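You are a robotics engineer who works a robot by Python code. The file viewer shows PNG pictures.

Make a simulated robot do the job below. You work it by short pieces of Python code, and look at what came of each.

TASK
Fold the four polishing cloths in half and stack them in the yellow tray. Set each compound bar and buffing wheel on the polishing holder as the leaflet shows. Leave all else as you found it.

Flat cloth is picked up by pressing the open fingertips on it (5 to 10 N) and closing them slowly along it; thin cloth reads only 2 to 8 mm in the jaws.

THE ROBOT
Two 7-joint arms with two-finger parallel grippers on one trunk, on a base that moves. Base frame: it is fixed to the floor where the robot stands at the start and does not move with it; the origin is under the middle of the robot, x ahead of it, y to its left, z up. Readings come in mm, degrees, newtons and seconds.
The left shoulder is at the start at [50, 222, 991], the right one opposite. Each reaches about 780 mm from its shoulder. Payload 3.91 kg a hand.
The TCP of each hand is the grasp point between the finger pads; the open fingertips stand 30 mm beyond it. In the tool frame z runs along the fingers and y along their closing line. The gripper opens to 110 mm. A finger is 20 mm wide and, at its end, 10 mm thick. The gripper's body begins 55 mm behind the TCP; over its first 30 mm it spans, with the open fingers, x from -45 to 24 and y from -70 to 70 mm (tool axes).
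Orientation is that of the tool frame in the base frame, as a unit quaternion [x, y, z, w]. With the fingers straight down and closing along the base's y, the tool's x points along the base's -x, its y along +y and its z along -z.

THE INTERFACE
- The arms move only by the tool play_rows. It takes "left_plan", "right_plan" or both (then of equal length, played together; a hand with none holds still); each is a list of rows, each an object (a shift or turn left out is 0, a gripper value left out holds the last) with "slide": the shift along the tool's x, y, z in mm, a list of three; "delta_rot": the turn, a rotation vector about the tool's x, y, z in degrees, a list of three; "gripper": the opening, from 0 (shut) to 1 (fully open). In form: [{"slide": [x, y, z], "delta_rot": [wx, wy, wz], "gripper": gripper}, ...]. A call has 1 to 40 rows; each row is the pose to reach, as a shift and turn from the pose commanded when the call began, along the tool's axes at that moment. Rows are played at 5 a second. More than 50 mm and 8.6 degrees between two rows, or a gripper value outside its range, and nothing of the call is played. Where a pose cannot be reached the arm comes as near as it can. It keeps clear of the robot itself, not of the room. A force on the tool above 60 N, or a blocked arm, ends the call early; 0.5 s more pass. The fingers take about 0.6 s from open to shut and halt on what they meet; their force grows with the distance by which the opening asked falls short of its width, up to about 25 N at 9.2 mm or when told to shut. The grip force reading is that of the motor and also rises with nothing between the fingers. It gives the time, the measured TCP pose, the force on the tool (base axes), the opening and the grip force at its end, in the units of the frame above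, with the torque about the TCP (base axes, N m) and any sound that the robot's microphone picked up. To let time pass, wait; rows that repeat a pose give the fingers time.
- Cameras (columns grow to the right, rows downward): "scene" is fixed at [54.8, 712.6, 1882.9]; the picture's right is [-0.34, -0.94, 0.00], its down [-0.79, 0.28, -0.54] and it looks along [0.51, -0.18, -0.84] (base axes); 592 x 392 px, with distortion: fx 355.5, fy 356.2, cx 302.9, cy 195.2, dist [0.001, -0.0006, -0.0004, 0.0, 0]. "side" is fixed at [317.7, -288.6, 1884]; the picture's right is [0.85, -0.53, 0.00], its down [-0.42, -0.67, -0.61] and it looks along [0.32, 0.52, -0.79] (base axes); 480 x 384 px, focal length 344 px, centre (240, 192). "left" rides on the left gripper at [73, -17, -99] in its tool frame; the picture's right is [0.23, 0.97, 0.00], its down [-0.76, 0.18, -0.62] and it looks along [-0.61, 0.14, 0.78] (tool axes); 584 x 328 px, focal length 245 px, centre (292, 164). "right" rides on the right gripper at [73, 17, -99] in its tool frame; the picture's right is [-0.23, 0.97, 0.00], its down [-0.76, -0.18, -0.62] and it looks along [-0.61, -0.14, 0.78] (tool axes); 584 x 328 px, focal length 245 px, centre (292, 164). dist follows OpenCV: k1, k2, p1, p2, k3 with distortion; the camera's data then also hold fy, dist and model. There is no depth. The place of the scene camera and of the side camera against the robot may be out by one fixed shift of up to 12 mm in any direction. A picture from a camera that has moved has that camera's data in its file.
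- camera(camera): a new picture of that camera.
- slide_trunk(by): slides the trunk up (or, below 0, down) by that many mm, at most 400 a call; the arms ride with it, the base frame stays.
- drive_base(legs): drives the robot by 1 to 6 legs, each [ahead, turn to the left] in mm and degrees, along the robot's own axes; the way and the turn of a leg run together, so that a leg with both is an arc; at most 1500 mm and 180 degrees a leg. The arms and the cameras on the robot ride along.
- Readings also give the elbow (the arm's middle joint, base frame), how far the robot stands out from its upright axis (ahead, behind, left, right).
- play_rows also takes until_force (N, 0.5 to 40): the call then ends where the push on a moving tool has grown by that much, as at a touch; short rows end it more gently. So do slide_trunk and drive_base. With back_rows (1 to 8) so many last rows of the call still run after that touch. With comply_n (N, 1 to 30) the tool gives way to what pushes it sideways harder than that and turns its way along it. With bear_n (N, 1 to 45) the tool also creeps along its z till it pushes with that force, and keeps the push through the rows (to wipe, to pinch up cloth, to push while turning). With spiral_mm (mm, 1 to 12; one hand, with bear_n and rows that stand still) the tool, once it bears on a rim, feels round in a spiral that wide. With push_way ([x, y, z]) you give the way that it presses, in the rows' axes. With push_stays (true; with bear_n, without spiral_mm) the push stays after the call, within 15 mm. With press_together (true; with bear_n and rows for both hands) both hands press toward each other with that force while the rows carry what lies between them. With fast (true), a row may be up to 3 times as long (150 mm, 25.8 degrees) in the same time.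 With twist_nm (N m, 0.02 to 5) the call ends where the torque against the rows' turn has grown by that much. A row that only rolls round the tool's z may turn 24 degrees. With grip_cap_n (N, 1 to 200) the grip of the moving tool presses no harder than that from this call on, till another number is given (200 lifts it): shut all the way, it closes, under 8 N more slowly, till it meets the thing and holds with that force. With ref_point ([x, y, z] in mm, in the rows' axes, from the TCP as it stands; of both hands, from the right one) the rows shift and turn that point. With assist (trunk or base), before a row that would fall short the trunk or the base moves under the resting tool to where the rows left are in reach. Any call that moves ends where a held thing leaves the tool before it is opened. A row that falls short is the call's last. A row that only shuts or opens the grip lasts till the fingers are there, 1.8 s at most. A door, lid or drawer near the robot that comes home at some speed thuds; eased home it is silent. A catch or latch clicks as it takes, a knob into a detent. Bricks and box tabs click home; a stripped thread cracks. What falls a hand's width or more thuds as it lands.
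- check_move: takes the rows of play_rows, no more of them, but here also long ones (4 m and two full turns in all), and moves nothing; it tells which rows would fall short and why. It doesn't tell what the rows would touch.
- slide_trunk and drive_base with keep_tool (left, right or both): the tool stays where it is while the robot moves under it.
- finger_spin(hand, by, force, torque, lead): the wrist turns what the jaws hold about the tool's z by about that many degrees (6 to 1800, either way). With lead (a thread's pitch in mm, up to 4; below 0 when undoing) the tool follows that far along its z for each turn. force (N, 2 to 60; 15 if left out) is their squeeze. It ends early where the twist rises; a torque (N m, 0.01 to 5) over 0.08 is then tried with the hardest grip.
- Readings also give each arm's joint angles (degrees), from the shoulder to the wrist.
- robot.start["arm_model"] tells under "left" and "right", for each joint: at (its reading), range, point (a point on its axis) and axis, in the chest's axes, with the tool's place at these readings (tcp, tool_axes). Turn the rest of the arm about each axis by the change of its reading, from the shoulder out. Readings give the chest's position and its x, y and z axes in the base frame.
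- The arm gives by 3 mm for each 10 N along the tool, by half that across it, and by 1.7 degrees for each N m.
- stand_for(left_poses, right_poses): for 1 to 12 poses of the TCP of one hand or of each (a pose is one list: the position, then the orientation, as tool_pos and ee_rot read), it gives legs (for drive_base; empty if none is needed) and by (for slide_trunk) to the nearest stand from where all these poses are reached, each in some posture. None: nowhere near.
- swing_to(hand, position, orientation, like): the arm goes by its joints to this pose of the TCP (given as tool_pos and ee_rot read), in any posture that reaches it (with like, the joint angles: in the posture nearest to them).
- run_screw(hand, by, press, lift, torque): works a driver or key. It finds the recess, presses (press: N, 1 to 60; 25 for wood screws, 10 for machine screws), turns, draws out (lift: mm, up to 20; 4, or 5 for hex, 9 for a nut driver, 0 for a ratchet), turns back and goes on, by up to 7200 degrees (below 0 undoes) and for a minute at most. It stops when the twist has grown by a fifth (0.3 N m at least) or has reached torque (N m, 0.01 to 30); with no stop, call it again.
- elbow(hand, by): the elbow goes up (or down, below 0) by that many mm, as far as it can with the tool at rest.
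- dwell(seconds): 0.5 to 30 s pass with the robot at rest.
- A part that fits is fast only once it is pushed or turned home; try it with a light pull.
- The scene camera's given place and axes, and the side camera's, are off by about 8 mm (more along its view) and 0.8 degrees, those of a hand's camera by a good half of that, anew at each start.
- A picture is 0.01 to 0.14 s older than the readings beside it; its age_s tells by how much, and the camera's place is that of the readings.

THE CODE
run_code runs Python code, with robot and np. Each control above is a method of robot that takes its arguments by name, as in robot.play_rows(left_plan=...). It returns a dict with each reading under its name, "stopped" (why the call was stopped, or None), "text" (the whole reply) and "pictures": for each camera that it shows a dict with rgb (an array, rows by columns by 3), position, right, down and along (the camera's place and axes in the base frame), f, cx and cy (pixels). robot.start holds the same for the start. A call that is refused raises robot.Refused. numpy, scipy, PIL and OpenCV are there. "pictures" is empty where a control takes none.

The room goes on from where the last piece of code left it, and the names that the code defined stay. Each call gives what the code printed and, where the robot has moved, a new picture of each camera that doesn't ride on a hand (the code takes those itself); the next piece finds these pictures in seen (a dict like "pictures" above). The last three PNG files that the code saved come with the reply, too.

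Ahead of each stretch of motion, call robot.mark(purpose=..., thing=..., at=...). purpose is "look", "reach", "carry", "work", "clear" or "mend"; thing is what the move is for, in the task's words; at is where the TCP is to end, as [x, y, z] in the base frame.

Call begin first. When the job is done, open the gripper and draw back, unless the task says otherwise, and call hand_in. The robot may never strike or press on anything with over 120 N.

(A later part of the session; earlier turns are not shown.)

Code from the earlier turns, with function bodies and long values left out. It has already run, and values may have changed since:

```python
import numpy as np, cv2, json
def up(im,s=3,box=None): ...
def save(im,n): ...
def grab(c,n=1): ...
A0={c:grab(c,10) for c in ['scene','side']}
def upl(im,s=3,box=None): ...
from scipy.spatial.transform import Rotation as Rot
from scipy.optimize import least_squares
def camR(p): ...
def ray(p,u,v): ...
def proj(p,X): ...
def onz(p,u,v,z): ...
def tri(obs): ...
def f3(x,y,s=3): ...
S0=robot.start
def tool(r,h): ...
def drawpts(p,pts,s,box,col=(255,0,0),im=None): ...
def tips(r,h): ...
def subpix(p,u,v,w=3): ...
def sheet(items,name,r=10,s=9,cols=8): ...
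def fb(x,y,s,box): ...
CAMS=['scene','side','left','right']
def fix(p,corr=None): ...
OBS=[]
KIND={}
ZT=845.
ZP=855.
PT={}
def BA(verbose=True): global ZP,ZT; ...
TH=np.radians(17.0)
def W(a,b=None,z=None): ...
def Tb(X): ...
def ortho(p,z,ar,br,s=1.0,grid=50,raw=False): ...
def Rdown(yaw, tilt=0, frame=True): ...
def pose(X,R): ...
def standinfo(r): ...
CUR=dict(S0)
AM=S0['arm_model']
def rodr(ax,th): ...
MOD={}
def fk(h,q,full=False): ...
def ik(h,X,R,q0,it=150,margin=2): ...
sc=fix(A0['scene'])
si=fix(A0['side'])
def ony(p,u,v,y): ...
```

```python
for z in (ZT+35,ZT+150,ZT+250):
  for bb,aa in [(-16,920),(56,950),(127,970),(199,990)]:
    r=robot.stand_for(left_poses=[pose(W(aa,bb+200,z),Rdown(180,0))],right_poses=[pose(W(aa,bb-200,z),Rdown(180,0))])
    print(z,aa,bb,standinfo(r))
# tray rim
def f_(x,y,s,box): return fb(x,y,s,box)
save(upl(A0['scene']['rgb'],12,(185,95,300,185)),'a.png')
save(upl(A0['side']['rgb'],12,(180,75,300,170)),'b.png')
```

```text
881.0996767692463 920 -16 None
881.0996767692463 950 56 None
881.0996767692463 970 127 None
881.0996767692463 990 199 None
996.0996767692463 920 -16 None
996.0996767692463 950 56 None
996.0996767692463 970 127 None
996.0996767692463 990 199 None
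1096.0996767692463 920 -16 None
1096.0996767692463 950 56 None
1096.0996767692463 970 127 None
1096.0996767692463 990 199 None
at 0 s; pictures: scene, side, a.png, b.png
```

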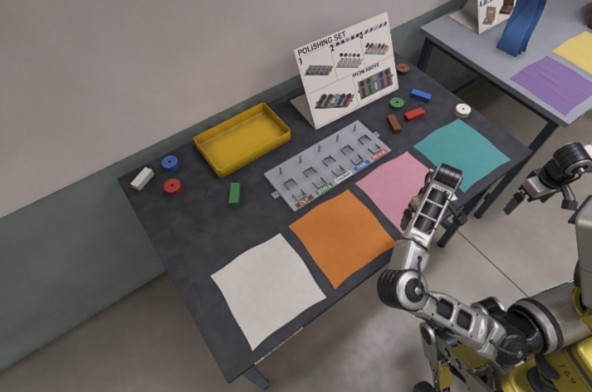

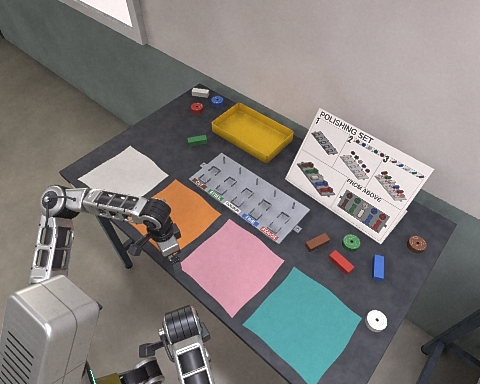

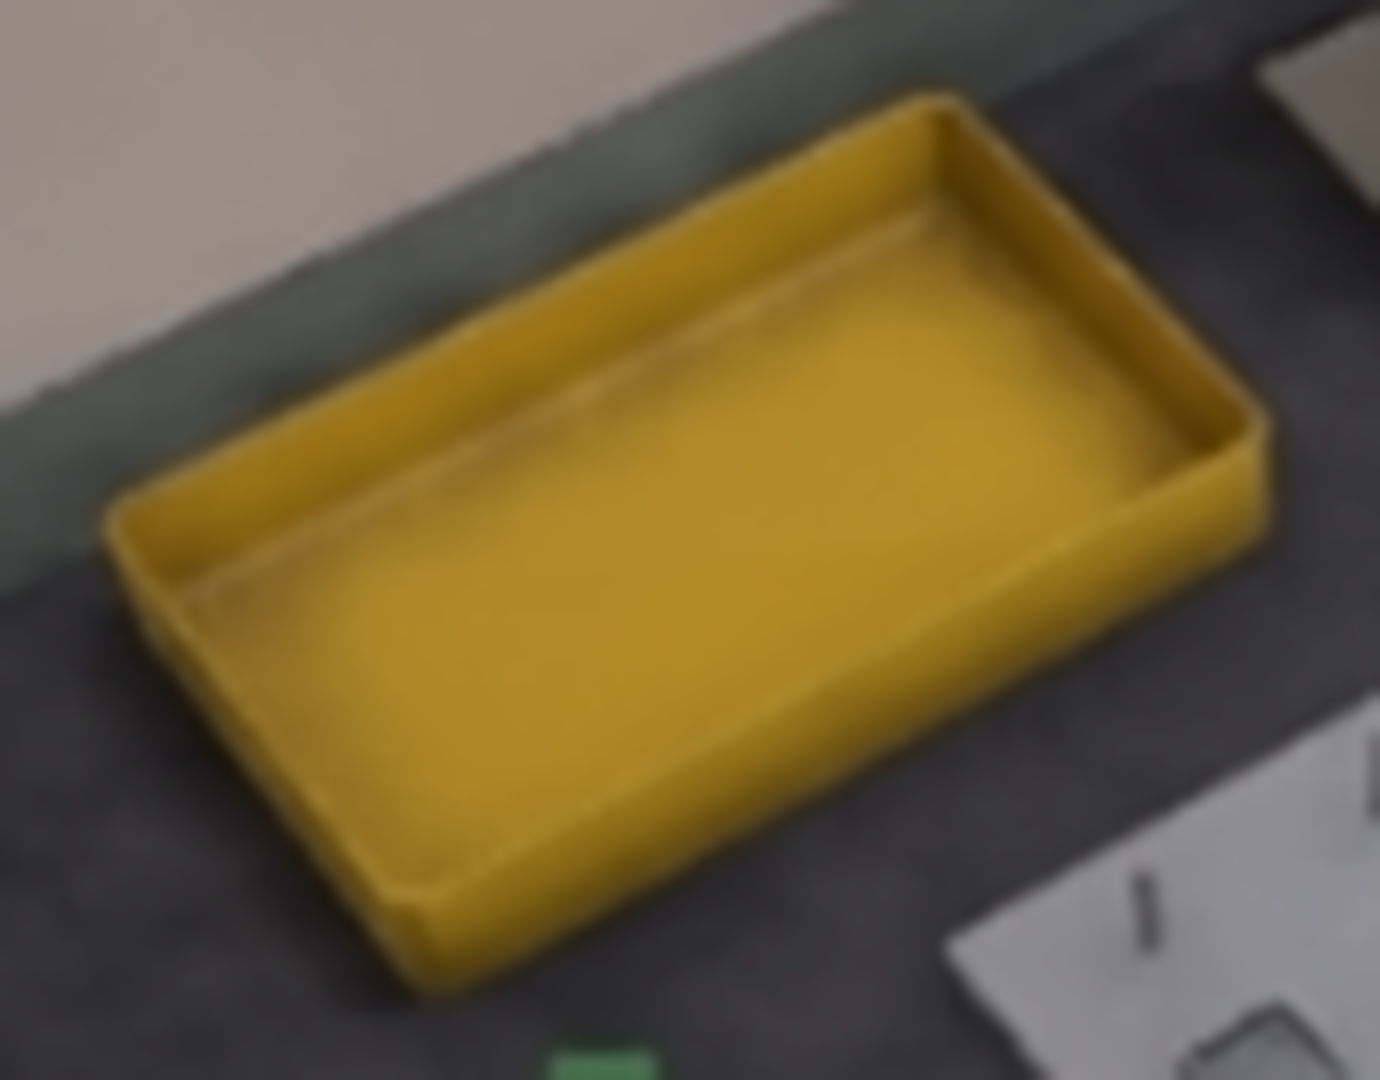

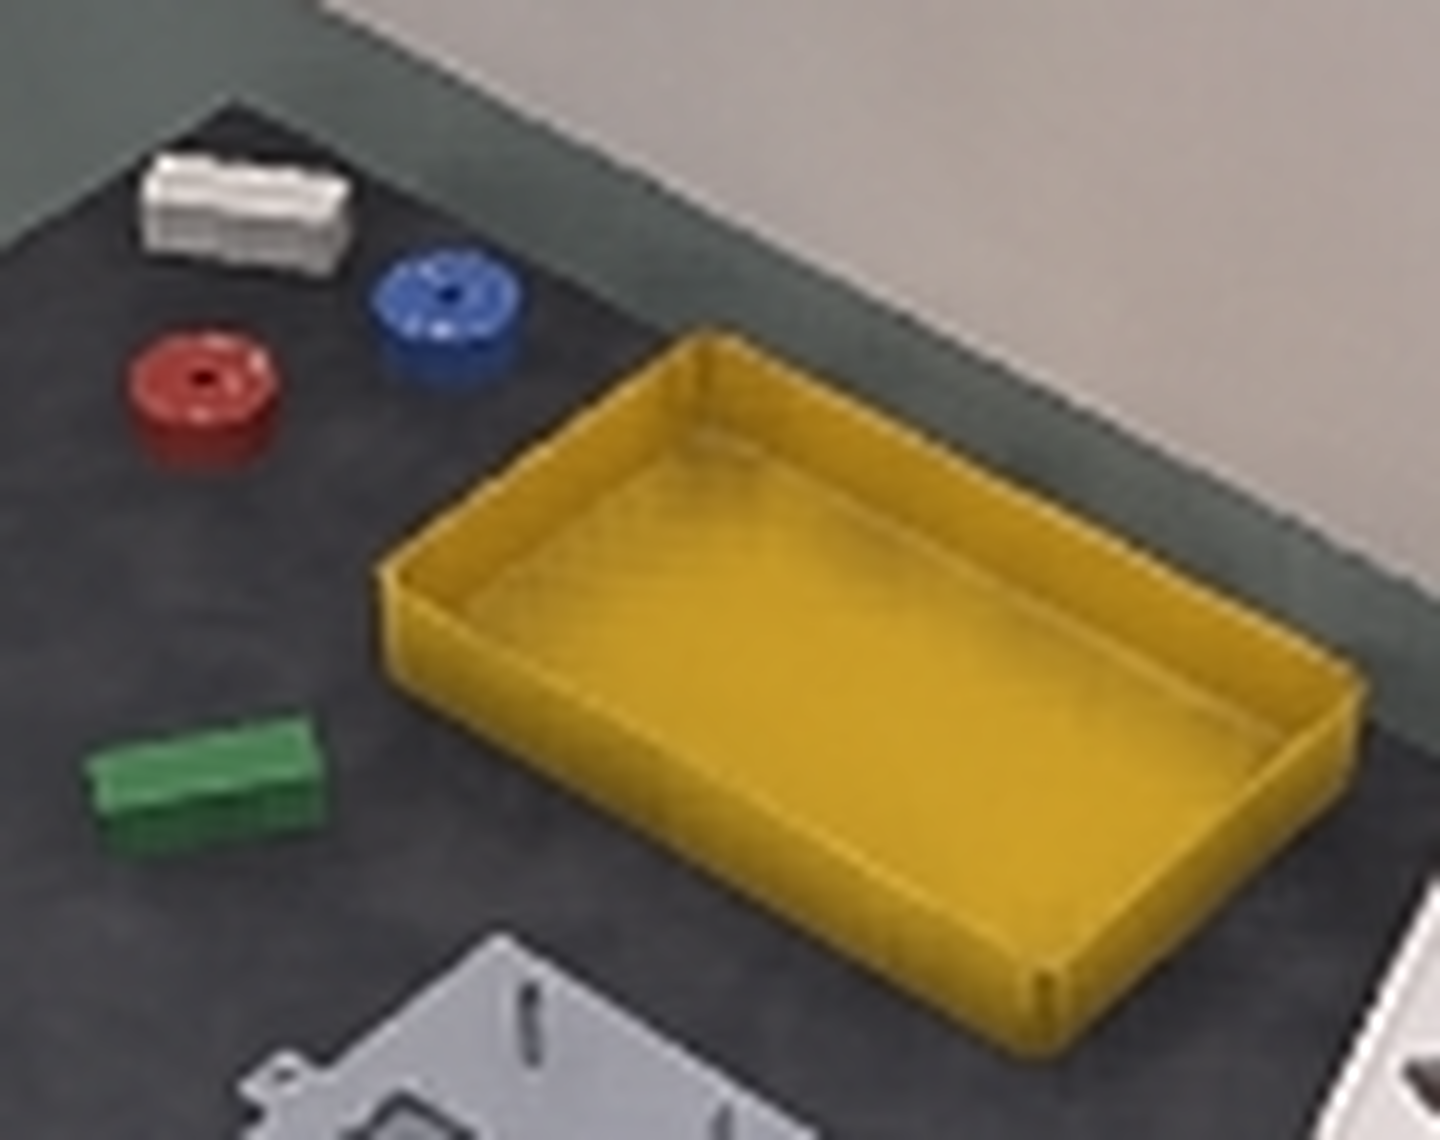

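```python
bs=(185,95);bi=(180,75)
for n,a_,b_ in [('fl',(108,520),(712,333)),('fr',(940,93),(1365,685)),('nr',(1270,420),(1048,968)),('nl',(405,900),(380,572))]:
    X,e=tri([(sc,*fb(*a_,12,bs)),(si,*fb(*b_,12,bi))]);print(n,Tb(X),e)
def darkc(p,u,v,r=2.2):
    g=p['rgb'].astype(float).sum(2);s=8
    M=np.array([[s,0,(6-u)*s],[0,s,(6-v)*s]],float)
    t=cv2.warpAffine(g,M,(12*s,12*s),flags=cv2.INTER_CUBIC);t=cv2.GaussianBlur(t,(0,0),s*.6)
    yy,xx=np.mgrid[:12*s,:12*s];t[(xx-6*s)**2+(yy-6*s)**2>(r*s)**2]=1e9
    y,x=np.unravel_index(t.argmin(),t.shape);return u+x/s-6,v+y/s-6
wh={'blue':((509,484),(651,298)),'red':((516,555),(591,320)),'green':((1190,306),(1055,724)),'brown':((1209,202),(1253,729)),'white':((1391,327),(1131,960))}
WH={}
for k,(a_,b_) in wh.items():
    ua=darkc(A0['scene'],*f3(*a_));ub=darkc(A0['side'],*f3(*b_))
    X,e=tri([(sc,*ua),(si,*ub)]);WH[k]=Tb(X);print(k,Tb(X),e)
    OBS+= [(A0['scene'],'w0_'+k,*ua,.5),(A0['side'],'w0_'+k,*ub,.5)];KIND['w0_'+k]='free'
for n,a_,b_ in [('leaf tl',(882,150),(959,324)),('leaf tr',(1162,35),(1303,508)),('leaf bl',(947,388),(856,538)),('leaf br',(1197,265),(1142,733))]:
    X,e=tri([(sc,*f3(*a_)),(si,*f3(*b_))]);print(n,Tb(X),e)
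# wall: the green/beige border
for u,v in [(440,135),(900,380),(1400,640)]: print('wall line side',[Tb(onz(si,*f3(u,v),z))[0].round() for z in (700,800,900,1000)])
for u,v in [(5,652),(600,380),(1340,10)]: print('wall line scene',[Tb(onz(sc,*f3(u,v),z))[0].round() for z in (700,800,900,1000)])
print('wall foot',Tb(onz(sc,*f3(10,1110),0)),Tb(onz(sc,*f3(490,820),0)),Tb(onz(si,*f3(390,378),0)),Tb(onz(si,*f3(20,120),0)))
save(ortho(A0['side'],ZT+24,(700,1260),(-540,-130),2.5,grid=20),'a.png')
save(ortho(A0['scene'],ZT+24,(860,1260),(400,800),2.5,grid=20),'b.png')
save(ortho(A0['side'],ZP,(730,970),(-130,390),3,grid=20),'c.png')
```

```text
fl [1202.1  478.3  892.1] [0.9, 0.9]
fr [1204.8  173.5  893. ] [0.3, 0.3]
nr [1019.2  170.6  897.4] [0.7, 0.7]
nl [1016.6  475.6  896.5] [0.0, 0.0]
blue [1177.1  594.9  866.8] [0.5, 0.5]
red [1076.7  631.3  867.4] [0.2, 0.2]
green [ 912.8 -277.8  867.8] [0.1, 0.1]
brown [1053.9 -449.5  867.1] [0.3, 0.3]
white [ 730.2 -465.5  867. ] [0.1, 0.1]
leaf tl [1151.5   56.3 1110.9] [0.5, 0.5]
leaf tr [1131.2 -364.6 1111.1] [1.0, 1.0]
leaf bl [1004.4   64.1  845.7] [0.3, 0.3]
leaf br [ 977.6 -357.2  852. ] [0.4, 0.4]
wall line side [np.float64(1448.0), np.float64(1345.0), np.float64(1242.0), np.float64(1139.0)]
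wall line side [np.float64(1449.0), np.float64(1346.0), np.float64(1243.0), np.float64(1140.0)]
wall line side [np.float64(1460.0), np.float64(1356.0), np.float64(1252.0), np.float64(1148.0)]
wall line scene [np.float64(1458.0), np.float64(1356.0), np.float64(1255.0), np.float64(1153.0)]
wall line scene [np.float64(1429.0), np.float64(1330.0), np.float64(1231.0), np.float64(1132.0)]
wall line scene [np.float64(1450.0), np.float64(1349.0), np.float64(1248.0), np.float64(1147.0)]
wall foot [1269.  1713.6    0. ] [1264.8  891.6    0. ] [1265.  1717.2    0. ] [1261.7 3794.4    0. ]
at 0 s; pictures: a.png, b.png, c.png
```

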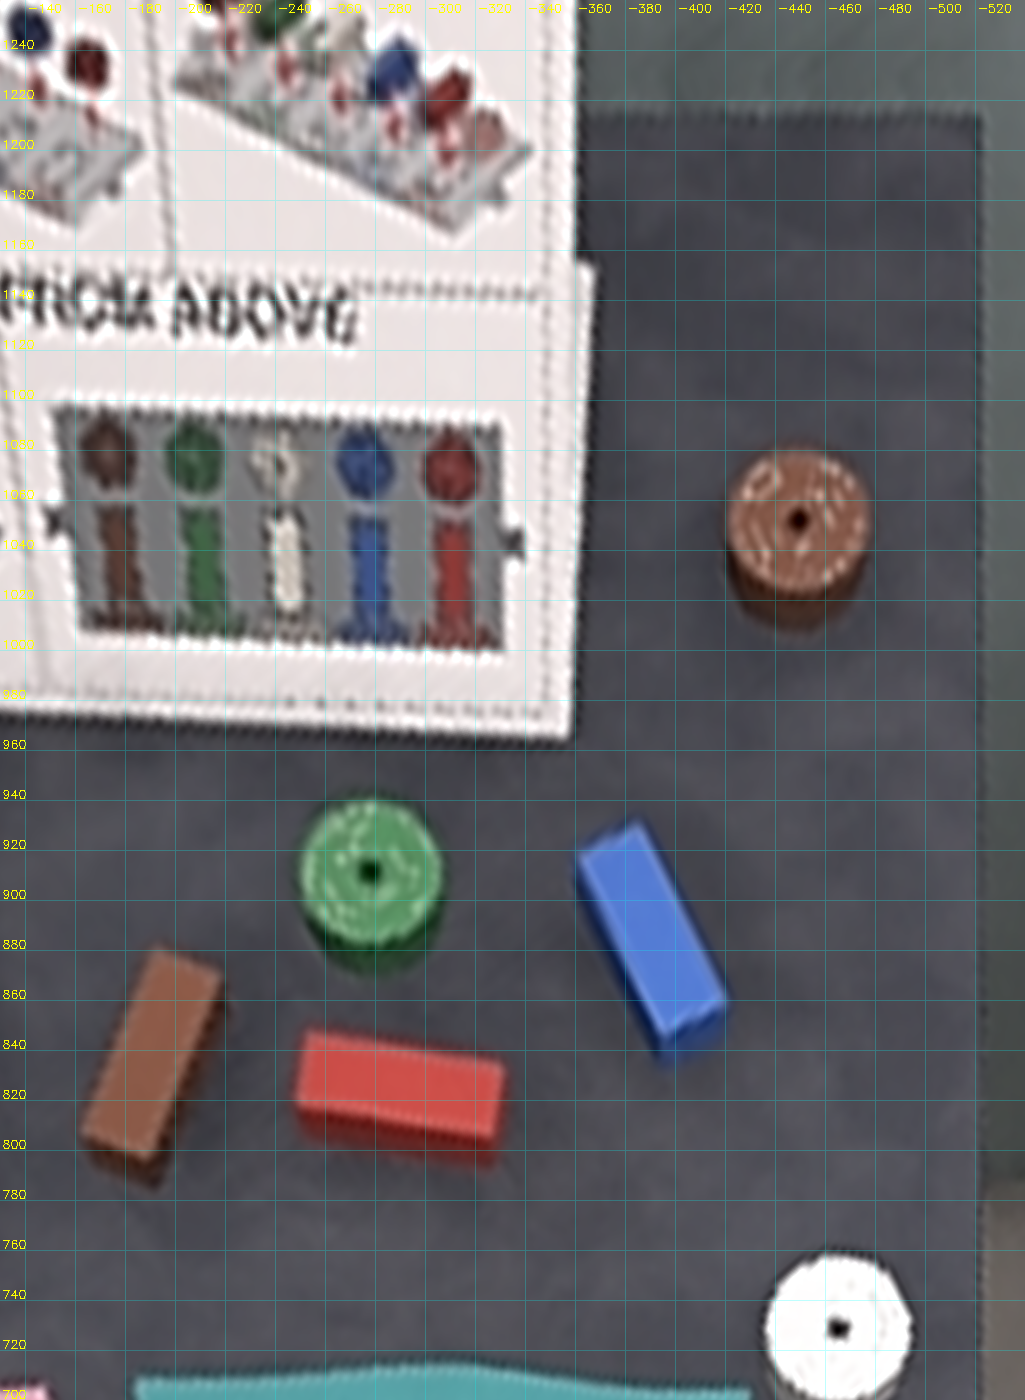

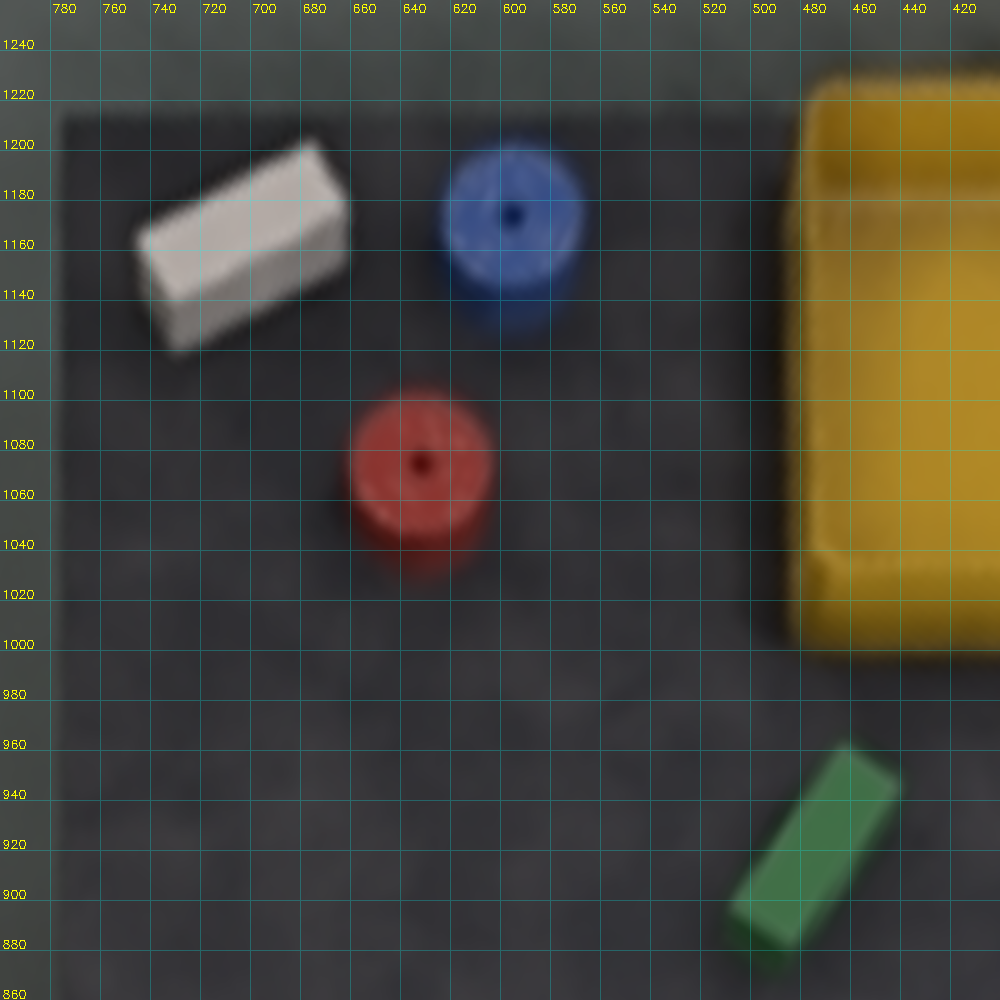

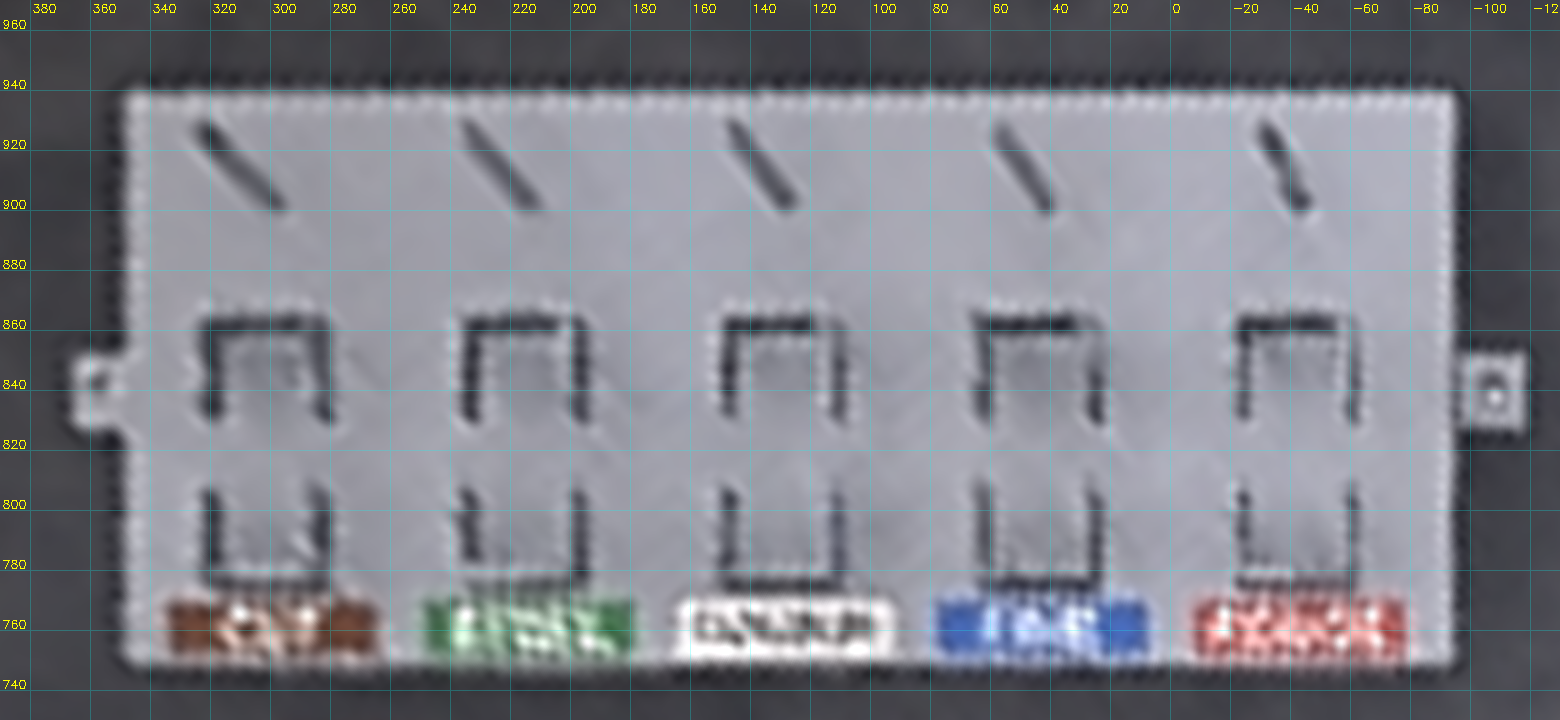

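```python
def chestframe(a,b,hd,z):
    return W(a,b,z),Rot.from_euler('z',np.degrees(TH)+hd,degrees=True).as_matrix()
def tipP(a,b,z,R): return W(a,b,ZT+z)-30*R[:,2]
def iktest(h,X,R,st,q0=None):
    c,Rc=chestframe(*st)
    q,e,er=ik(h,Rc.T@(X-c),Rc.T@R,MOD[h]['at'] if q0 is None else q0)
    p,_,pts,_=fk(h,q,True)
    return q,round(e,1),round(er,1),pts[3].round(),round(np.linalg.norm(pts[5]-pts[1]))
st=(302,272,0,1061)
for h,sg in(('left',1),('right',-1)):
    print(h)
    q=None
    for yaw in (180,180-45*sg,180-90*sg,180-135*sg,0):
        R=Rdown(yaw,35);r=iktest(h,tipP(1040,324+152*sg,28,R),R,st,q);q=r[0];print(' tray yaw',yaw,*r)
    q=None
    for nm,a,b,z,t in [('orange',592,271,0,0),('white',592,557,0,0),('orange',592,271,0,0),('pink',592,-15,0,0),('orange',592,271,150,0),('mid',850,271,190,30),('touch',1113,271,105,62),('end',1000,271,15,26)]:
        R=Rdown(90*sg,t);r=iktest(h,tipP(a,b+110*sg,z,R),R,st,q);q=r[0];print(' ',nm,*r)
```

```text
left
 tray yaw 180 [  96.9   17.1 -112.4   41.4   93.8  -49.9   28.4] 0.1 0.0 [339. 292.  27.] 562
 tray yaw 135 [  96.7   17.1 -111.8   41.4   93.2  -50.1  -16.5] 0.1 0.0 [339. 292.  27.] 562
 tray yaw 90 [  96.6   17.2 -111.3   41.4   92.8  -50.3  -61.5] 0.1 0.0 [339. 292.  26.] 562
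 tray yaw 45 [  96.4   17.2 -110.9   41.4   92.4  -50.4 -106.5] 0.1 0.0 [339. 293.  25.] 562
 tray yaw 0 [  96.3   17.3 -110.5   41.4   92.   -50.5 -151.5] 0.1 0.0 [339. 293.  25.] 562
  orange [ 111.4   37.  -110.1  134.1   97.8  -73.5    2.9] 0.0 0.0 [284. 387.  84.] 265
  white [ 121.4   98.8 -117.5  127.3   88.5  -95.6  -60.5] 0.0 0.0 [ 31. 519. -23.] 296
  orange [ 113.6   36.4 -112.3  134.1   98.6  -71.6    2.6] 0.0 0.0 [283. 384.  93.] 265
  pink [ 106.   -19.8 -101.6   82.8  107.6  -75.5    8.8] 0.0 0.0 [314. 103.  71.] 466
  orange [122.2  39.1 -89.2 124.7 122.5 -92.9  -3.4] 0.0 0.0 [256. 395. 130.] 307
  mid [117.1  29.7 -95.5  91.6  87.3 -83.1 -27.8] 0.0 0.0 [290. 353. 121.] 437
  touch [  92.2    2.2 -101.9   28.    59.6  -34.3  -40.9] 0.0 0.0 [348. 214.   7.] 578
  end [ 92.1   8.3 -96.7  40.7  81.3 -65.7 -54.3] 0.0 0.0 [347. 245.   9.] 563
right
 tray yaw 180 [  93.3    2.5 -105.    31.1  -94.5   54.9 -145.7] 0.1 0.0 [ 348. -216.   12.] 575
 tray yaw 225 [ 100.     7.7 -119.5   48.2  -96.3   47.4 -170. ] 12.6 7.2 [ 344. -245.   42.] 551
 tray yaw 270 [ 110.6    5.8 -145.    67.6 -115.6   27.6 -170. ] 30.1 18.5 [ 334. -241.   89.] 509
 tray yaw 315 [ 106.3   13.5 -145.    65.  -162.     6.2 -170. ] 27.7 30.3 [ 335. -280.   66.] 516
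 tray yaw 0 [ 106.2    8.6 -145.    56.8 -162.    -7.  -170. ] 39.9 58.8 [ 339. -255.   67.] 534
  orange [  92.5   38.3  -91.3  135.9  -90.    90.1 -170. ] 7.6 3.2 [ 296. -391.   10.] 257
  white [  91.4  -18.   -90.2   83.3  -88.6   89.5 -168.7] 0.0 0.0 [ 327. -111.    7.] 464
  orange [  92.5   38.3  -91.3  135.9  -90.    90.1 -170. ] 7.6 3.2 [ 296. -391.   10.] 257
  pink [ 128.    61.4 -145.   142.  -107.9   85.7 -170. ] 90.2 33.9 [ 180. -478.   81.] 229
  orange [  95.6   33.2  -60.4  125.7  -66.1  113.  -170. ] 4.7 1.5 [ 306. -370.   35.] 303
  mid [ 152.4   12.9 -145.   111.2  -93.8   37.2 -170. ] 30.0 18.9 [ 200. -278.  252.] 364
  touch [ 105.4    2.  -145.    46.2 -126.2   21.9 -170. ] 14.8 7.1 [ 341. -221.   63.] 554
  end [ 114.2    8.8 -145.    77.2 -111.9   30.1 -170. ] 33.5 21.8 [ 327. -257.  106.] 483
at 0 s; pictures: none, as the robot has not moved
```

```python
def upd(r):
    for k,v in r.items():
        if k not in('pictures','text'): CUR[k]=v
    return r
def base():
    x,y,h=CUR['robot x, y, heading'];t=Tb([x,y,0]);return t[0],t[1],h-np.degrees(TH)
def show(r=None):
    if r is not None and r.get('stopped'): print('STOPPED:',r['stopped'])
    print('t',CUR['time'],'base',np.round(base(),1),'chest z',CUR['chest position'][2])
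    for h in('left','right'):
        t,R=tool(CUR,h);tip=Tb(t+30*R[:,2]);tip[2]-=ZT
        print(' ',h,'tip',tip,'zdir',np.array2string(Tb(R[:,2]),precision=3),'w',CUR[h+'_width'],'gf',CUR[h+'_grip_force'],'F',Tb(CUR[h+'_wrist_force']),'q',np.round(CUR[h+'_joint angles']))
def simlegs(legs,st=None):
    a,b,h=st or base();h=np.radians(h)
    for d,t in legs:
        t=np.radians(t)
        if abs(t)<1e-6: a+=d*np.cos(h);b+=d*np.sin(h)
        else: a+=d/t*(np.sin(h+t)-np.sin(h));b-=d/t*(np.cos(h+t)-np.cos(h))
        h+=t
    return a,b,np.degrees(h)
h0=base()[2]
s=least_squares(lambda x:np.array(simlegs([[0,x[0]-h0],[x[1],0],[150*np.radians(x[0]),-x[0]]]))[:2]-[255,272],[57,240]).x
legs=[[0,s[0]-h0],[s[1],0],[150*np.radians(s[0]),-s[0]]];legs=[[float(a),float(b)] for a,b in legs];print(legs)
robot.mark(purpose='reach',thing='yellow tray',at=list(map(float,W(1025,476,ZT+52))))
r=upd(robot.slide_trunk(by=70));show(r)
r=upd(robot.drive_base(legs=legs));show(r);print(r['text'])
```

```text
[[0.0, 74.68279478490862], [237.7952993532304, 0.0], [151.01320361233047, -57.68279478490862]]
t 1.4 base [  1.1   1.2 -17. ] chest z 1061.4
  left tip [449.3  99.9 185.7] zdir [-0.002  0.001 -1.   ] w 109.9 gf 0.0 F [-1.  -0.8 -2.4] q [ 134.   49. -110.  102.  120.  -98.   50.]
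  right tip [ 303.6 -156.6  218.2] zdir [-0.002  0.001 -1.   ] w 109.9 gf 0.1 F [ 0.4 -0.8  1. ] q [ 129.   26.  -91.  103.  -52.   98. -101.]
t 9.3 base [253.5 268.4   0.1] chest z 1061.4
  left tip [654.  497.8 187.3] zdir [ 0.  0. -1.] w 109.9 gf 0.1 F [ 0.3 -0.2 -0.3] q [ 134.   49. -110.  102.  120.  -98.   50.]
  right tip [590.  209.7 219.2] zdir [-0.002  0.    -1.   ] w 109.9 gf 0.0 F [-0.4 -2.   0.2] q [ 129.   26.  -91.  103.  -52.   98. -101.]
time: 9.3
left_tool_pos: [479.9, 667.3, 1063.4]
left_ee_rot: [-0.149, 0.989, 0.0, 0.0]
left_wrist_force: [0.3, -0.1, -0.3]
left_torque: [0.02, 0.23, -0.14]
left_width: 109.9
left_grip_force: 0.1
left_joint angles: [134.1, 48.9, -110.2, 102.1, 120.3, -98.2, 50.3]
left_elbow: [233.0, 808.0, 1202.0]
right_tool_pos: [503.0, 373.1, 1095.3]
right_ee_rot: [-0.149, 0.989, 0.0, -0.001]
right_wrist_force: [0.2, -2.0, 0.2]
right_torque: [0.23, -0.09, -0.09]
right_width: 109.9
right_grip_force: 0.0
right_joint angles: [128.8, 26.3, -90.8, 102.6, -52.2, 97.9, -101.2]
right_elbow: [516.0, 89.0, 1234.0]
trunk travel left (down, up): [-303.0, 179.0]
robot x, y, heading: [163.9, 330.8, 17.1]
stands out: [450.0, 290.0, 500.0, 390.0]
chest position: [164.1, 333.0, 1061.4]
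chest axes: [[0.9559, 0.2937, 0.0], [-0.2937, 0.9559, 0.0], [-0.0001, 0.0, 1.0]]
at 9 s; pictures: scene, side
```

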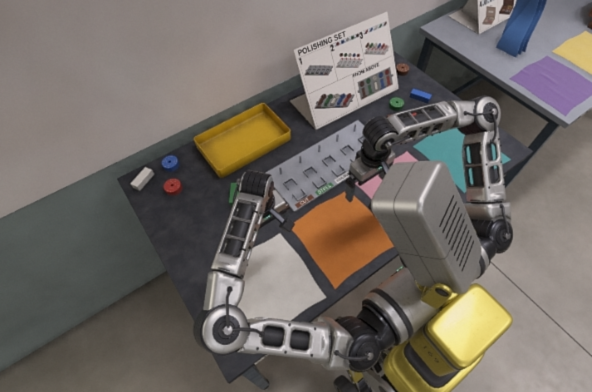

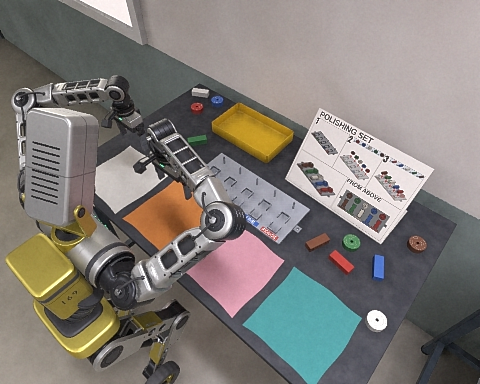

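```python
def G(c,n=1):
    p=grab(c,n);p['name']=c
    if c in('left','right'): p['tool']=tool(CUR,c);p['w']=CUR[c+'_width']
    return p
A1={c:G(c,4) for c in CAMS}
save(upl(A1['side']['rgb'],6,(0,190,260,384)),'a.png')
save(np.vstack([upl(A1['left']['rgb'],2),upl(A1['right']['rgb'],2)]),'b.png')
save(upl(A1['scene']['rgb'],6,(290,220,530,392)),'c.png')
```

```text
at 9 s; pictures: a.png, b.png, c.png
```

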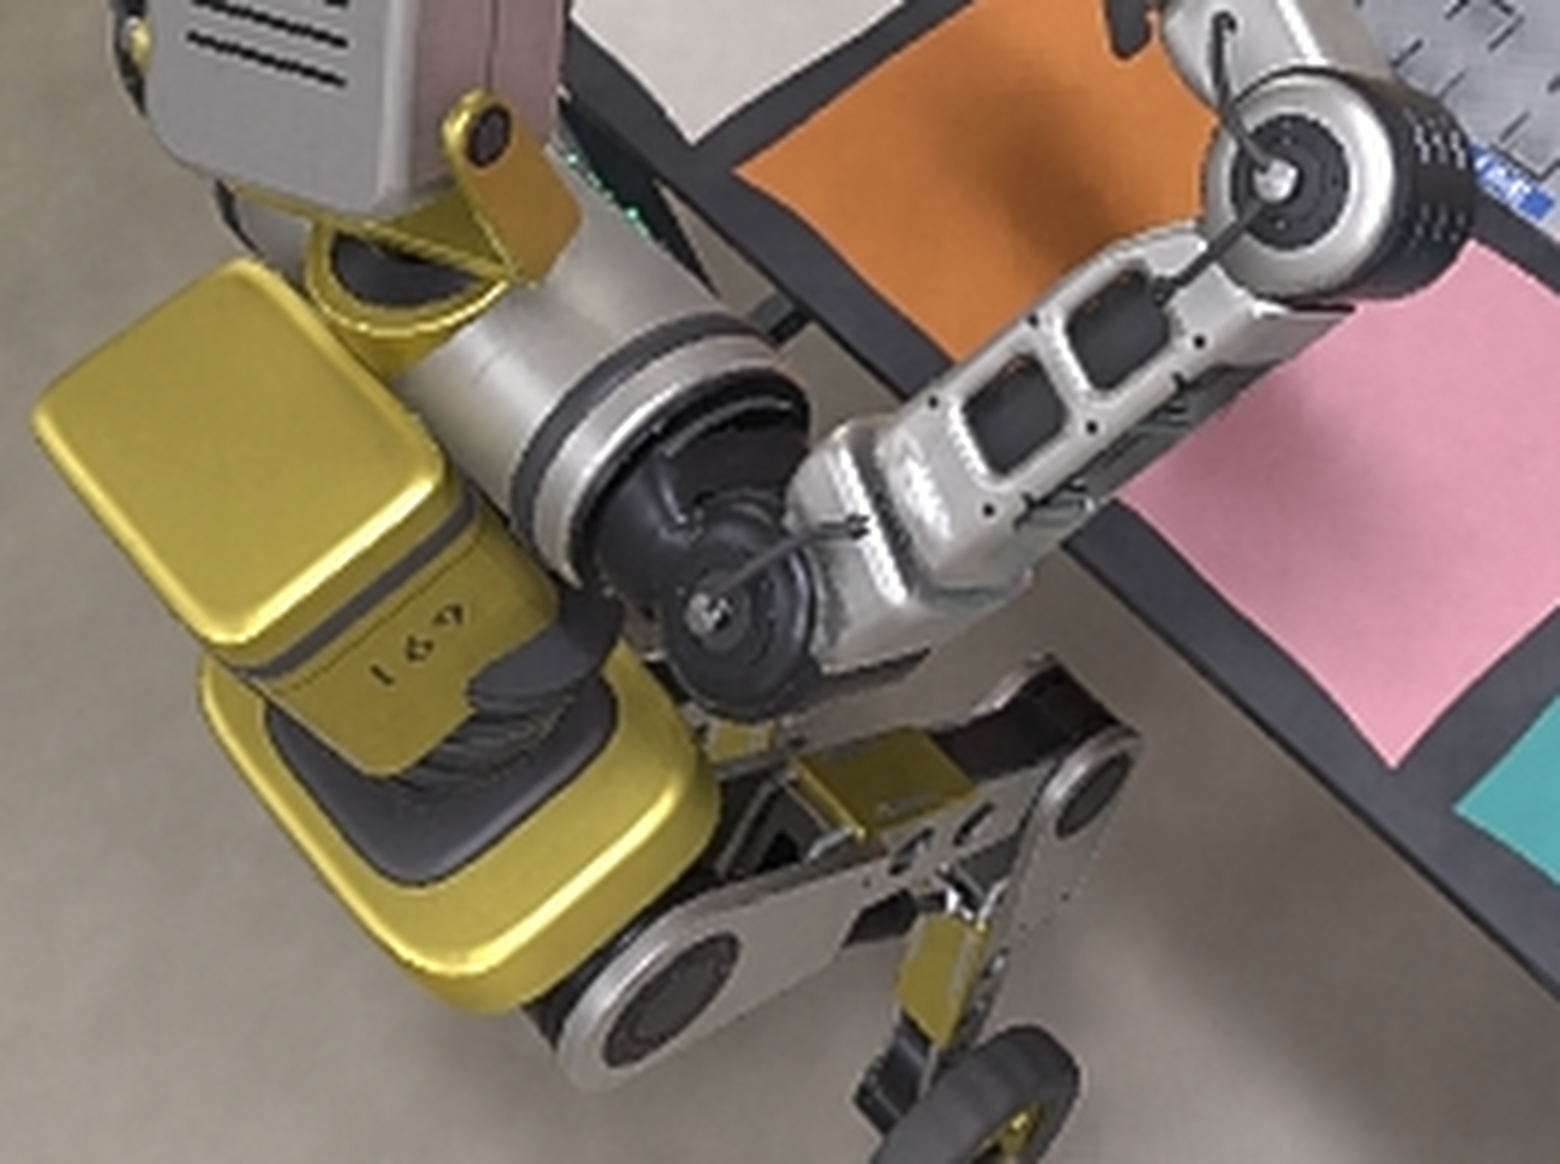

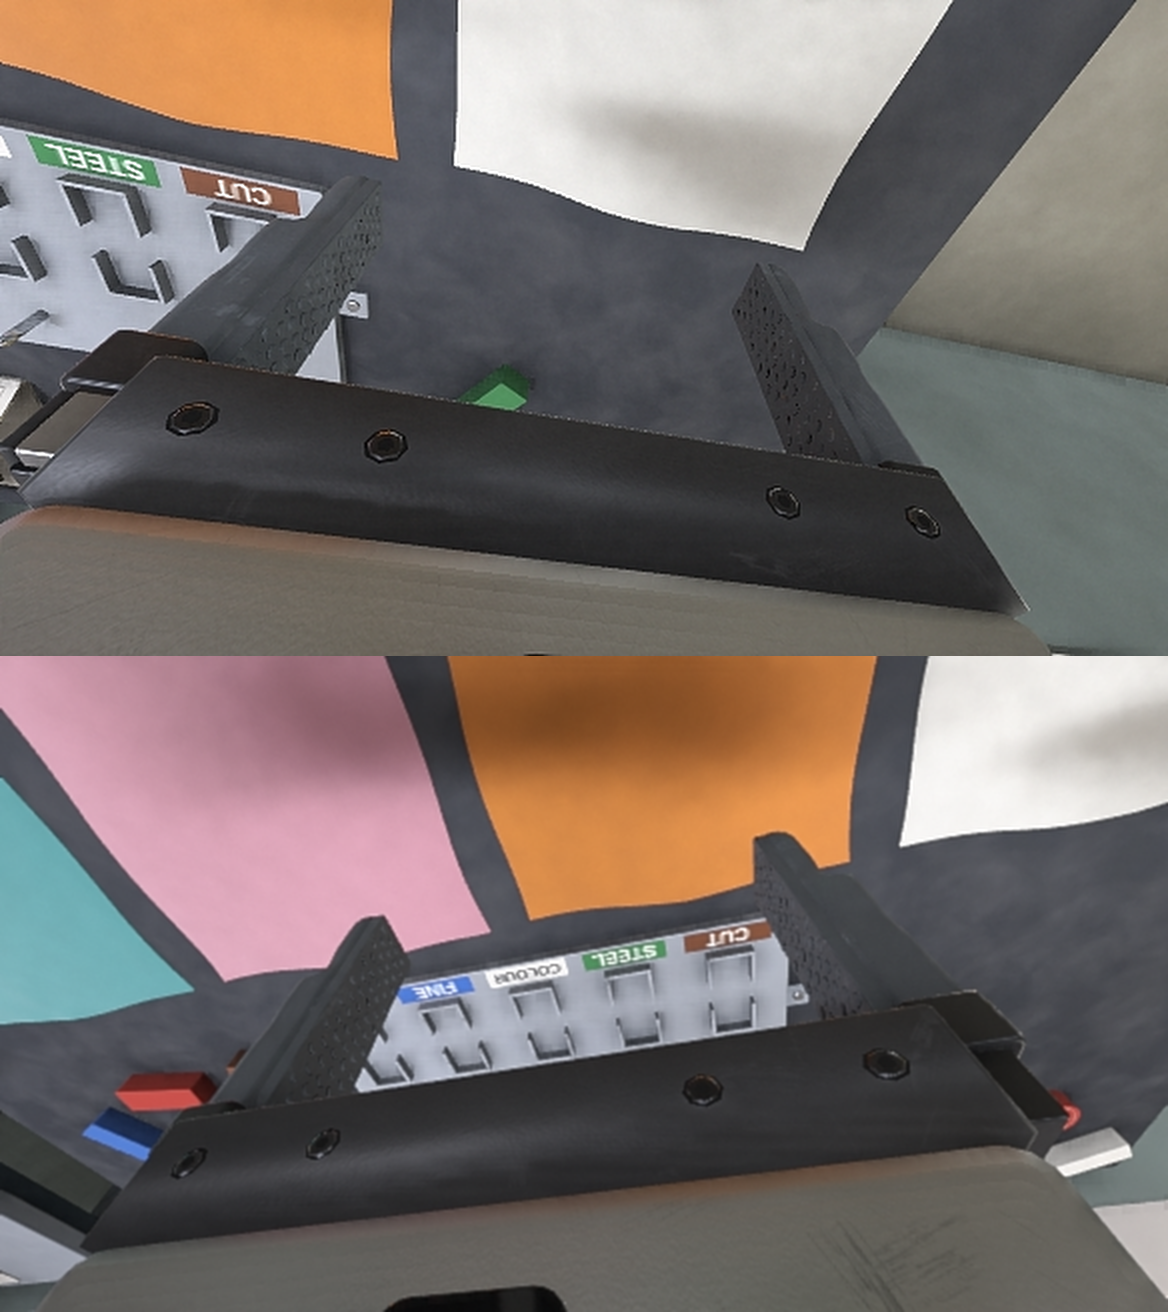

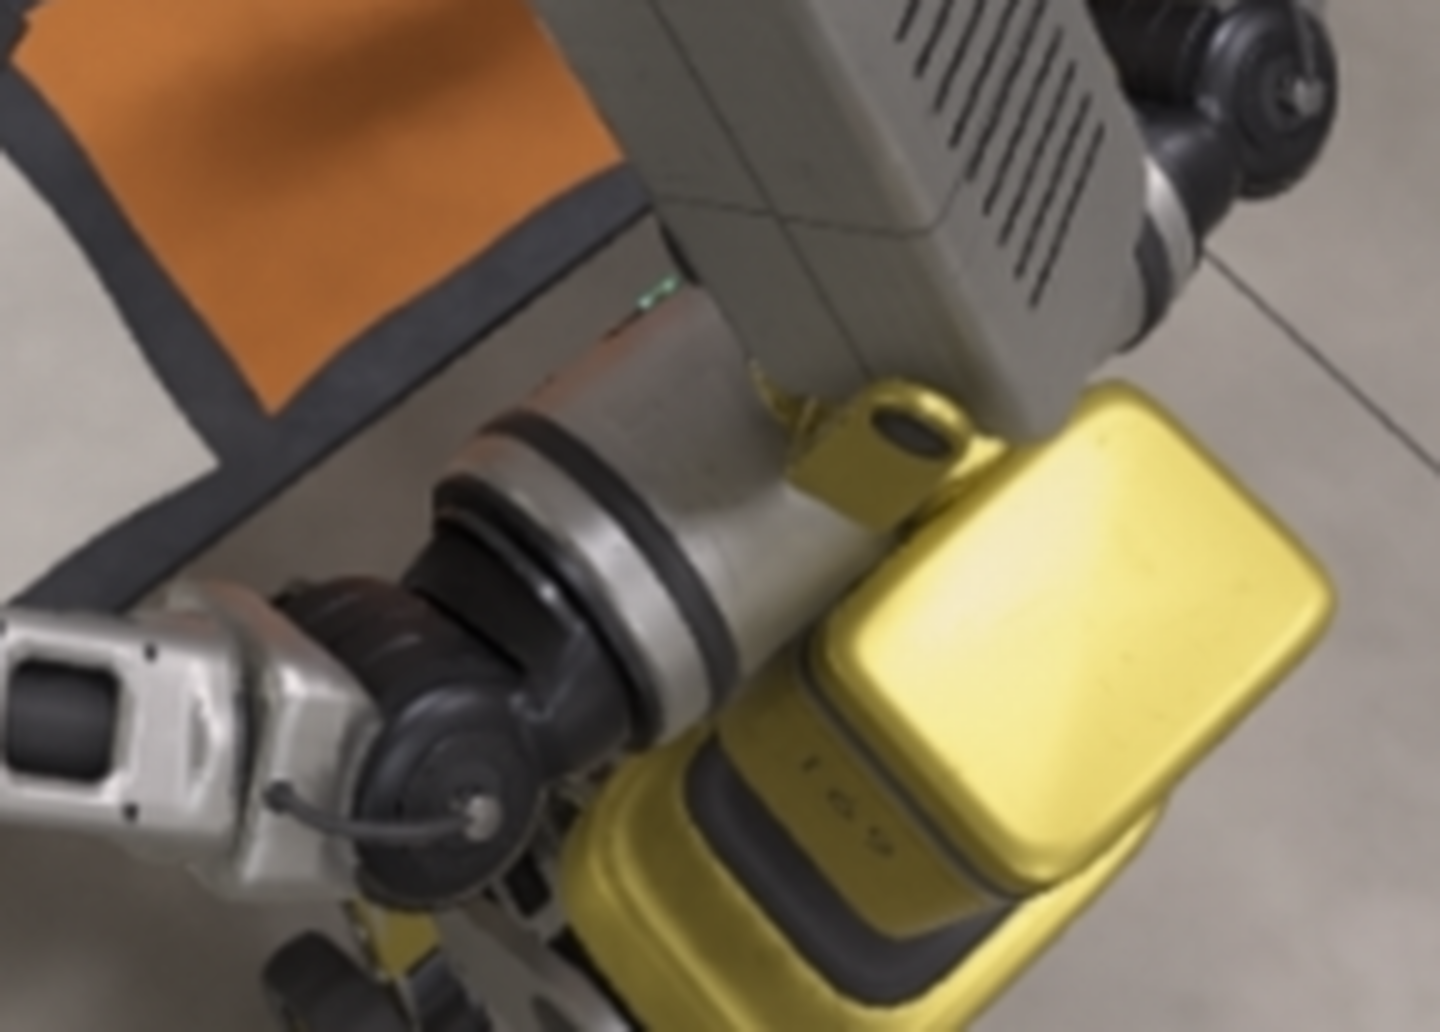

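```python
for aa in (850,900,925,960,990,1020,1060):
    r=robot.stand_for(left_poses=[pose(W(aa,270+200,ZT+35),Rdown(180,0))],right_poses=[pose(W(aa,270-200,ZT+35),Rdown(180,0))])
    print(aa,standinfo(r))
sc=fix(A1['scene']);si=fix(A1['side'])
def rel(X):
    t=Tb(X);a,b,h=base();return np.array([t[0]-a,t[1]-b,t[2]])
def onb(p,u,v,yb):
    o,d=ray(p,u,v);o=Tb(o);d=Tb(d);return rel(W(o+d*(base()[1]+yb-o[1])/d[1]))
for nm,uv in [('hip',(672,995)),('knee',(1090,790)),('hub',(1015,1140)),('pelvis front',(715,795)),('pelvis rear',(460,975)),('waist front',(615,700))]:
    print(nm,[onb(si,*fb(*uv,6,(0,190)),y).round() for y in (-100,-140,-180,-220)])
for nm,uv in [('pelvis front',(580,860)),('pelvis rear',(880,1075)),('waist front',(690,780))]:
    print('sc',nm,[onb(sc,*fb(*uv,6,(290,220)),y).round() for y in (100,140,180,220)])
print('top corners',[ (rel(tri([(sc,*fb(*a_,6,(290,220))),(si,*fb(*b_,6,(0,190)))])[0])) for a_,b_ in [((825,640),(235,260)),((1115,385),(440,470)),((1330,600),(225,640)),((1030,885),(35,410))]])
```

```text
850 (array([328.5, 268.6]), np.float64(0.1), -100.0, [[75.0, 0.0]])
900 (array([328.5, 268.6]), np.float64(0.1), -100.0, [[75.0, 0.0]])
925 (array([328.5, 268.6]), np.float64(0.1), -100.0, [[75.0, 0.0]])
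960 None
990 None
1020 None
1060 None
hip [array([-108., -100.,  550.]), array([-102., -140.,  649.]), array([ -96., -180.,  747.]), array([ -90., -220.,  846.])]
knee [array([ 178., -100.,  242.]), array([ 163., -140.,  364.]), array([ 148., -180.,  485.]), array([ 132., -220.,  607.])]
hub [array([ -22., -100., -323.]), array([ -23., -140., -159.]), array([ -23., -180.,    4.]), array([ -24., -220.,  167.])]
pelvis front [array([ -20., -100.,  716.]), array([ -21., -140.,  802.]), array([ -21., -180.,  889.]), array([ -22., -220.,  975.])]
pelvis rear [array([-159., -100.,  769.]), array([-150., -140.,  852.]), array([-140., -180.,  934.]), array([-131., -220., 1017.])]
waist front [array([ -25., -100.,  878.]), array([ -26., -140.,  952.]), array([ -26., -180., 1027.]), array([ -26., -220., 1102.])]
sc pelvis front [array([-28., 100., 660.]), array([-24., 140., 824.]), array([-20., 180., 989.]), array([ -16.,  220., 1153.])]
sc pelvis rear [array([-159.,  100.,  846.]), array([-137.,  140.,  986.]), array([-116.,  180., 1125.]), array([ -94.,  220., 1265.])]
sc waist front [array([-27., 100., 903.]), array([ -23.,  140., 1035.]), array([ -19.,  180., 1167.]), array([ -15.,  220., 1299.])]
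top corners [array([ -18. ,   83.9, 1087.8]), array([ -16.5,  -74.7, 1086.7]), array([-113.9,  -74.3, 1086.6]), array([-114.1,   84.5, 1082.6])]
at 9 s; pictures: scene, side
```

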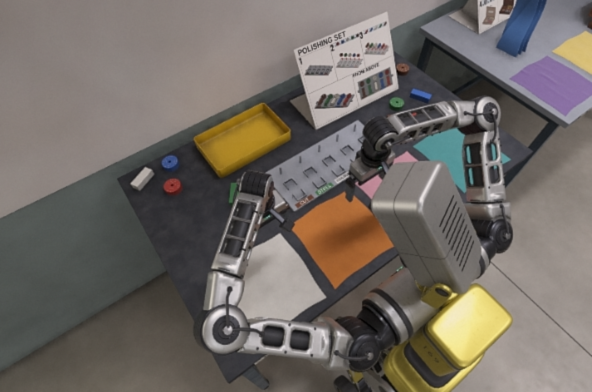

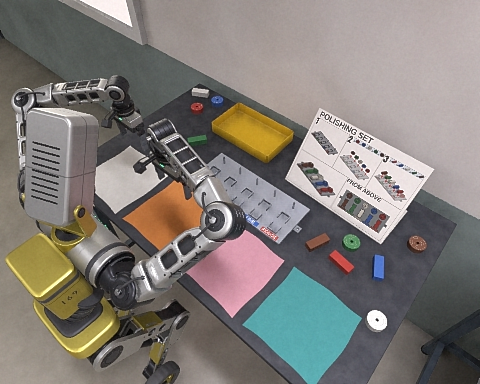

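```python
def addobs(p,names,w=4,sig=.5,check=None):
    q=fix(p);it=[]
    for n in names:
        u,v=proj(q,PT[n]);u2,v2=subpix(p,u,v,w)
        print(n,np.round([u2-u,v2-v],1),end='; ');OBS.append((p,n,u2,v2,sig));it.append((n,p,u2,v2))
    print();return it
it=addobs(A1['left'],['or_fl','white_fr','white_fl'])+addobs(A1['right'],['te_fl','pk_fr','pk_fl','or_fr','or_fl','white_fr'])+addobs(A1['side'],['or_nl','white_nr'],3)+addobs(A1['scene'],['or_nr'],3)
sheet(it,'a.png',cols=6)
sd=BA()
for n in PT: print(n,Tb(PT[n]))

# ---- path helpers
def path(plans,v=40,w=7.5,smooth=3):
    """plans: {hand:[(X,R,width or None[,speed mm/row]),...]}; gives {hand:[(X,R,width)]} one per row"""
    hs=list(plans);K=len(plans[hs[0]])
    wp={h:[(*tool(CUR,h),GRIP[h])] for h in hs};cost=[0]
    for k in range(K):
        c=0
        for h in hs:
            e=plans[h][k];X0,R0,g0=wp[h][-1];g=g0 if e[2] is None else e[2];vv=e[3] if len(e)>3 else v
            c=max(c,np.linalg.norm(e[0]-X0)/vv,np.degrees(Rot.from_matrix(R0.T@e[1]).magnitude())/w,abs(g-g0)/30)
            wp[h].append((np.array(e[0],float),e[1],g))
        cost.append(cost[-1]+max(c,1e-3))
    N=int(np.ceil(cost[-1]+smooth-1e-6));sm=smooth if smooth else 0
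    N=max(N,1);sc_=cost[-1]/max(N-sm,1e-6)
    out={}
    for h in hs:
        Xs=np.array([e[0] for e in wp[h]]);gs=np.array([e[2] for e in wp[h]])
        from scipy.spatial.transform import Slerp
        sl=Slerp(cost,Rot.from_matrix([e[1] for e in wp[h]]));rows=[]
        for i in range(1,N+1):
            ss=np.clip((i-np.linspace(0,sm,21))*sc_,0,cost[-1])
            rows.append((np.array([np.interp(ss,cost,Xs[:,j]).mean() for j in range(3)]),sl(ss).mean().as_matrix(),float(np.interp(ss,cost,gs).mean())))
        out[h]=rows
    return out
GRIP={'left':110.,'right':110.}
def torows(h,seq,ref=None):
    X0,R0=ref or tool(CUR,h)
    return [dict(slide=[float(x) for x in R0.T@(X-X0)],delta_rot=[float(x) for x in np.degrees(Rot.from_matrix(R0.T@R).as_rotvec())],gripper=float(np.clip(g/110,0,1))) for X,R,g in seq]
def check(P):
    r=robot.check_move(**{h+'_plan':torows(h,P[h]) for h in P});print(len(list(P.values())[0]),'rows:',r['text'][:700]);return r
def play(P,**kw):
    r=upd(robot.play_rows(**{h+'_plan':torows(h,P[h]) for h in P},**kw))
    for h in P: GRIP[h]=P[h][-1][2]
    show(r)
    ex_=[l for l in r['text'].split('\n') if l.split(':')[0] not in CUR or l.split(':')[0] not in S0]
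    if ex_: print('  NOTE',ex_)
    return r
def mark(purpose,thing,X): robot.mark(purpose=purpose,thing=thing,at=[float(x) for x in X])
CL={k:np.mean([Tb(PT[k+'_'+c]) for c in('fl','fr','nl','nr')],0) for k in('white','or','pk','te')};print(CL)
```

```text
or_fl [-1.1 -1.6]; white_fr [-0.3 -1.2]; white_fl [ 0.5 -1. ]; 
te_fl [-1.7 -0.1]; pk_fr [-2.5  0.2]; pk_fl [-1.3 -0.7]; or_fr [-1.1 -0. ]; or_fl [-1.1 -0.6]; white_fr [-1.3 -0.5]; 
or_nl [-0.4 -0.2]; white_nr [-0.4 -0.1]; 
or_nr [0. 0.]; 
ZT 847.5 0.9 ZP 857.9 cost 11.1
scene [ 4.55  4.66 -1.88  0.55  0.45  0.41]
side [ 6.64 -2.39 -1.58 -0.2  -0.19 -0.18]
left [3.58 1.04 2.1  0.16 0.2  0.13]
right [ 4.46  1.99 -0.43  0.21 -0.39  0.25]
h_fl [937.  346.7 857.9]
h_fr [937.4 -93.8 857.9]
h_nl [747.9 347.1 857.9]
h_nr [747.8 -93.3 857.9]
or_fl [718.1 392.1 848.5]
or_fr [714.3 141.7 848.5]
or_nl [465.5 399.8 848.5]
or_nr [461.3 148.7 848.5]
pk_fl [718.1 106.7 848.4]
pk_fr [ 715.3 -144.1  848.6]
pk_nl [465.4 113.3 848.6]
pk_nr [ 461.3 -136.5  848.4]
te_fl [ 718.5 -178.3  848.4]
te_fr [ 714.4 -430.1  848.5]
te_nl [ 465.4 -171.7  848.4]
te_nr [ 461.7 -424.   848.5]
white_fl [718.3 678.  848.5]
white_fr [714.  427.  848.2]
white_nl [464.9 684.4 848.4]
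white_nr [461.  434.3 848.5]
w0_blue [1174.3  593.9  868. ]
w0_brown [1051.7 -447.5  869.1]
w0_green [ 911.1 -276.6  869.4]
w0_red [1074.3  630.2  868.6]
w0_white [ 729.1 -463.7  868.7]
{'white': array([589.5, 555.9, 848.4]), 'or': array([589.8, 270.6, 848.5]), 'pk': array([590. , -15.1, 848.5]), 'te': array([ 590. , -301. ,  848.4])}
at 9 s; pictures: a.png
```

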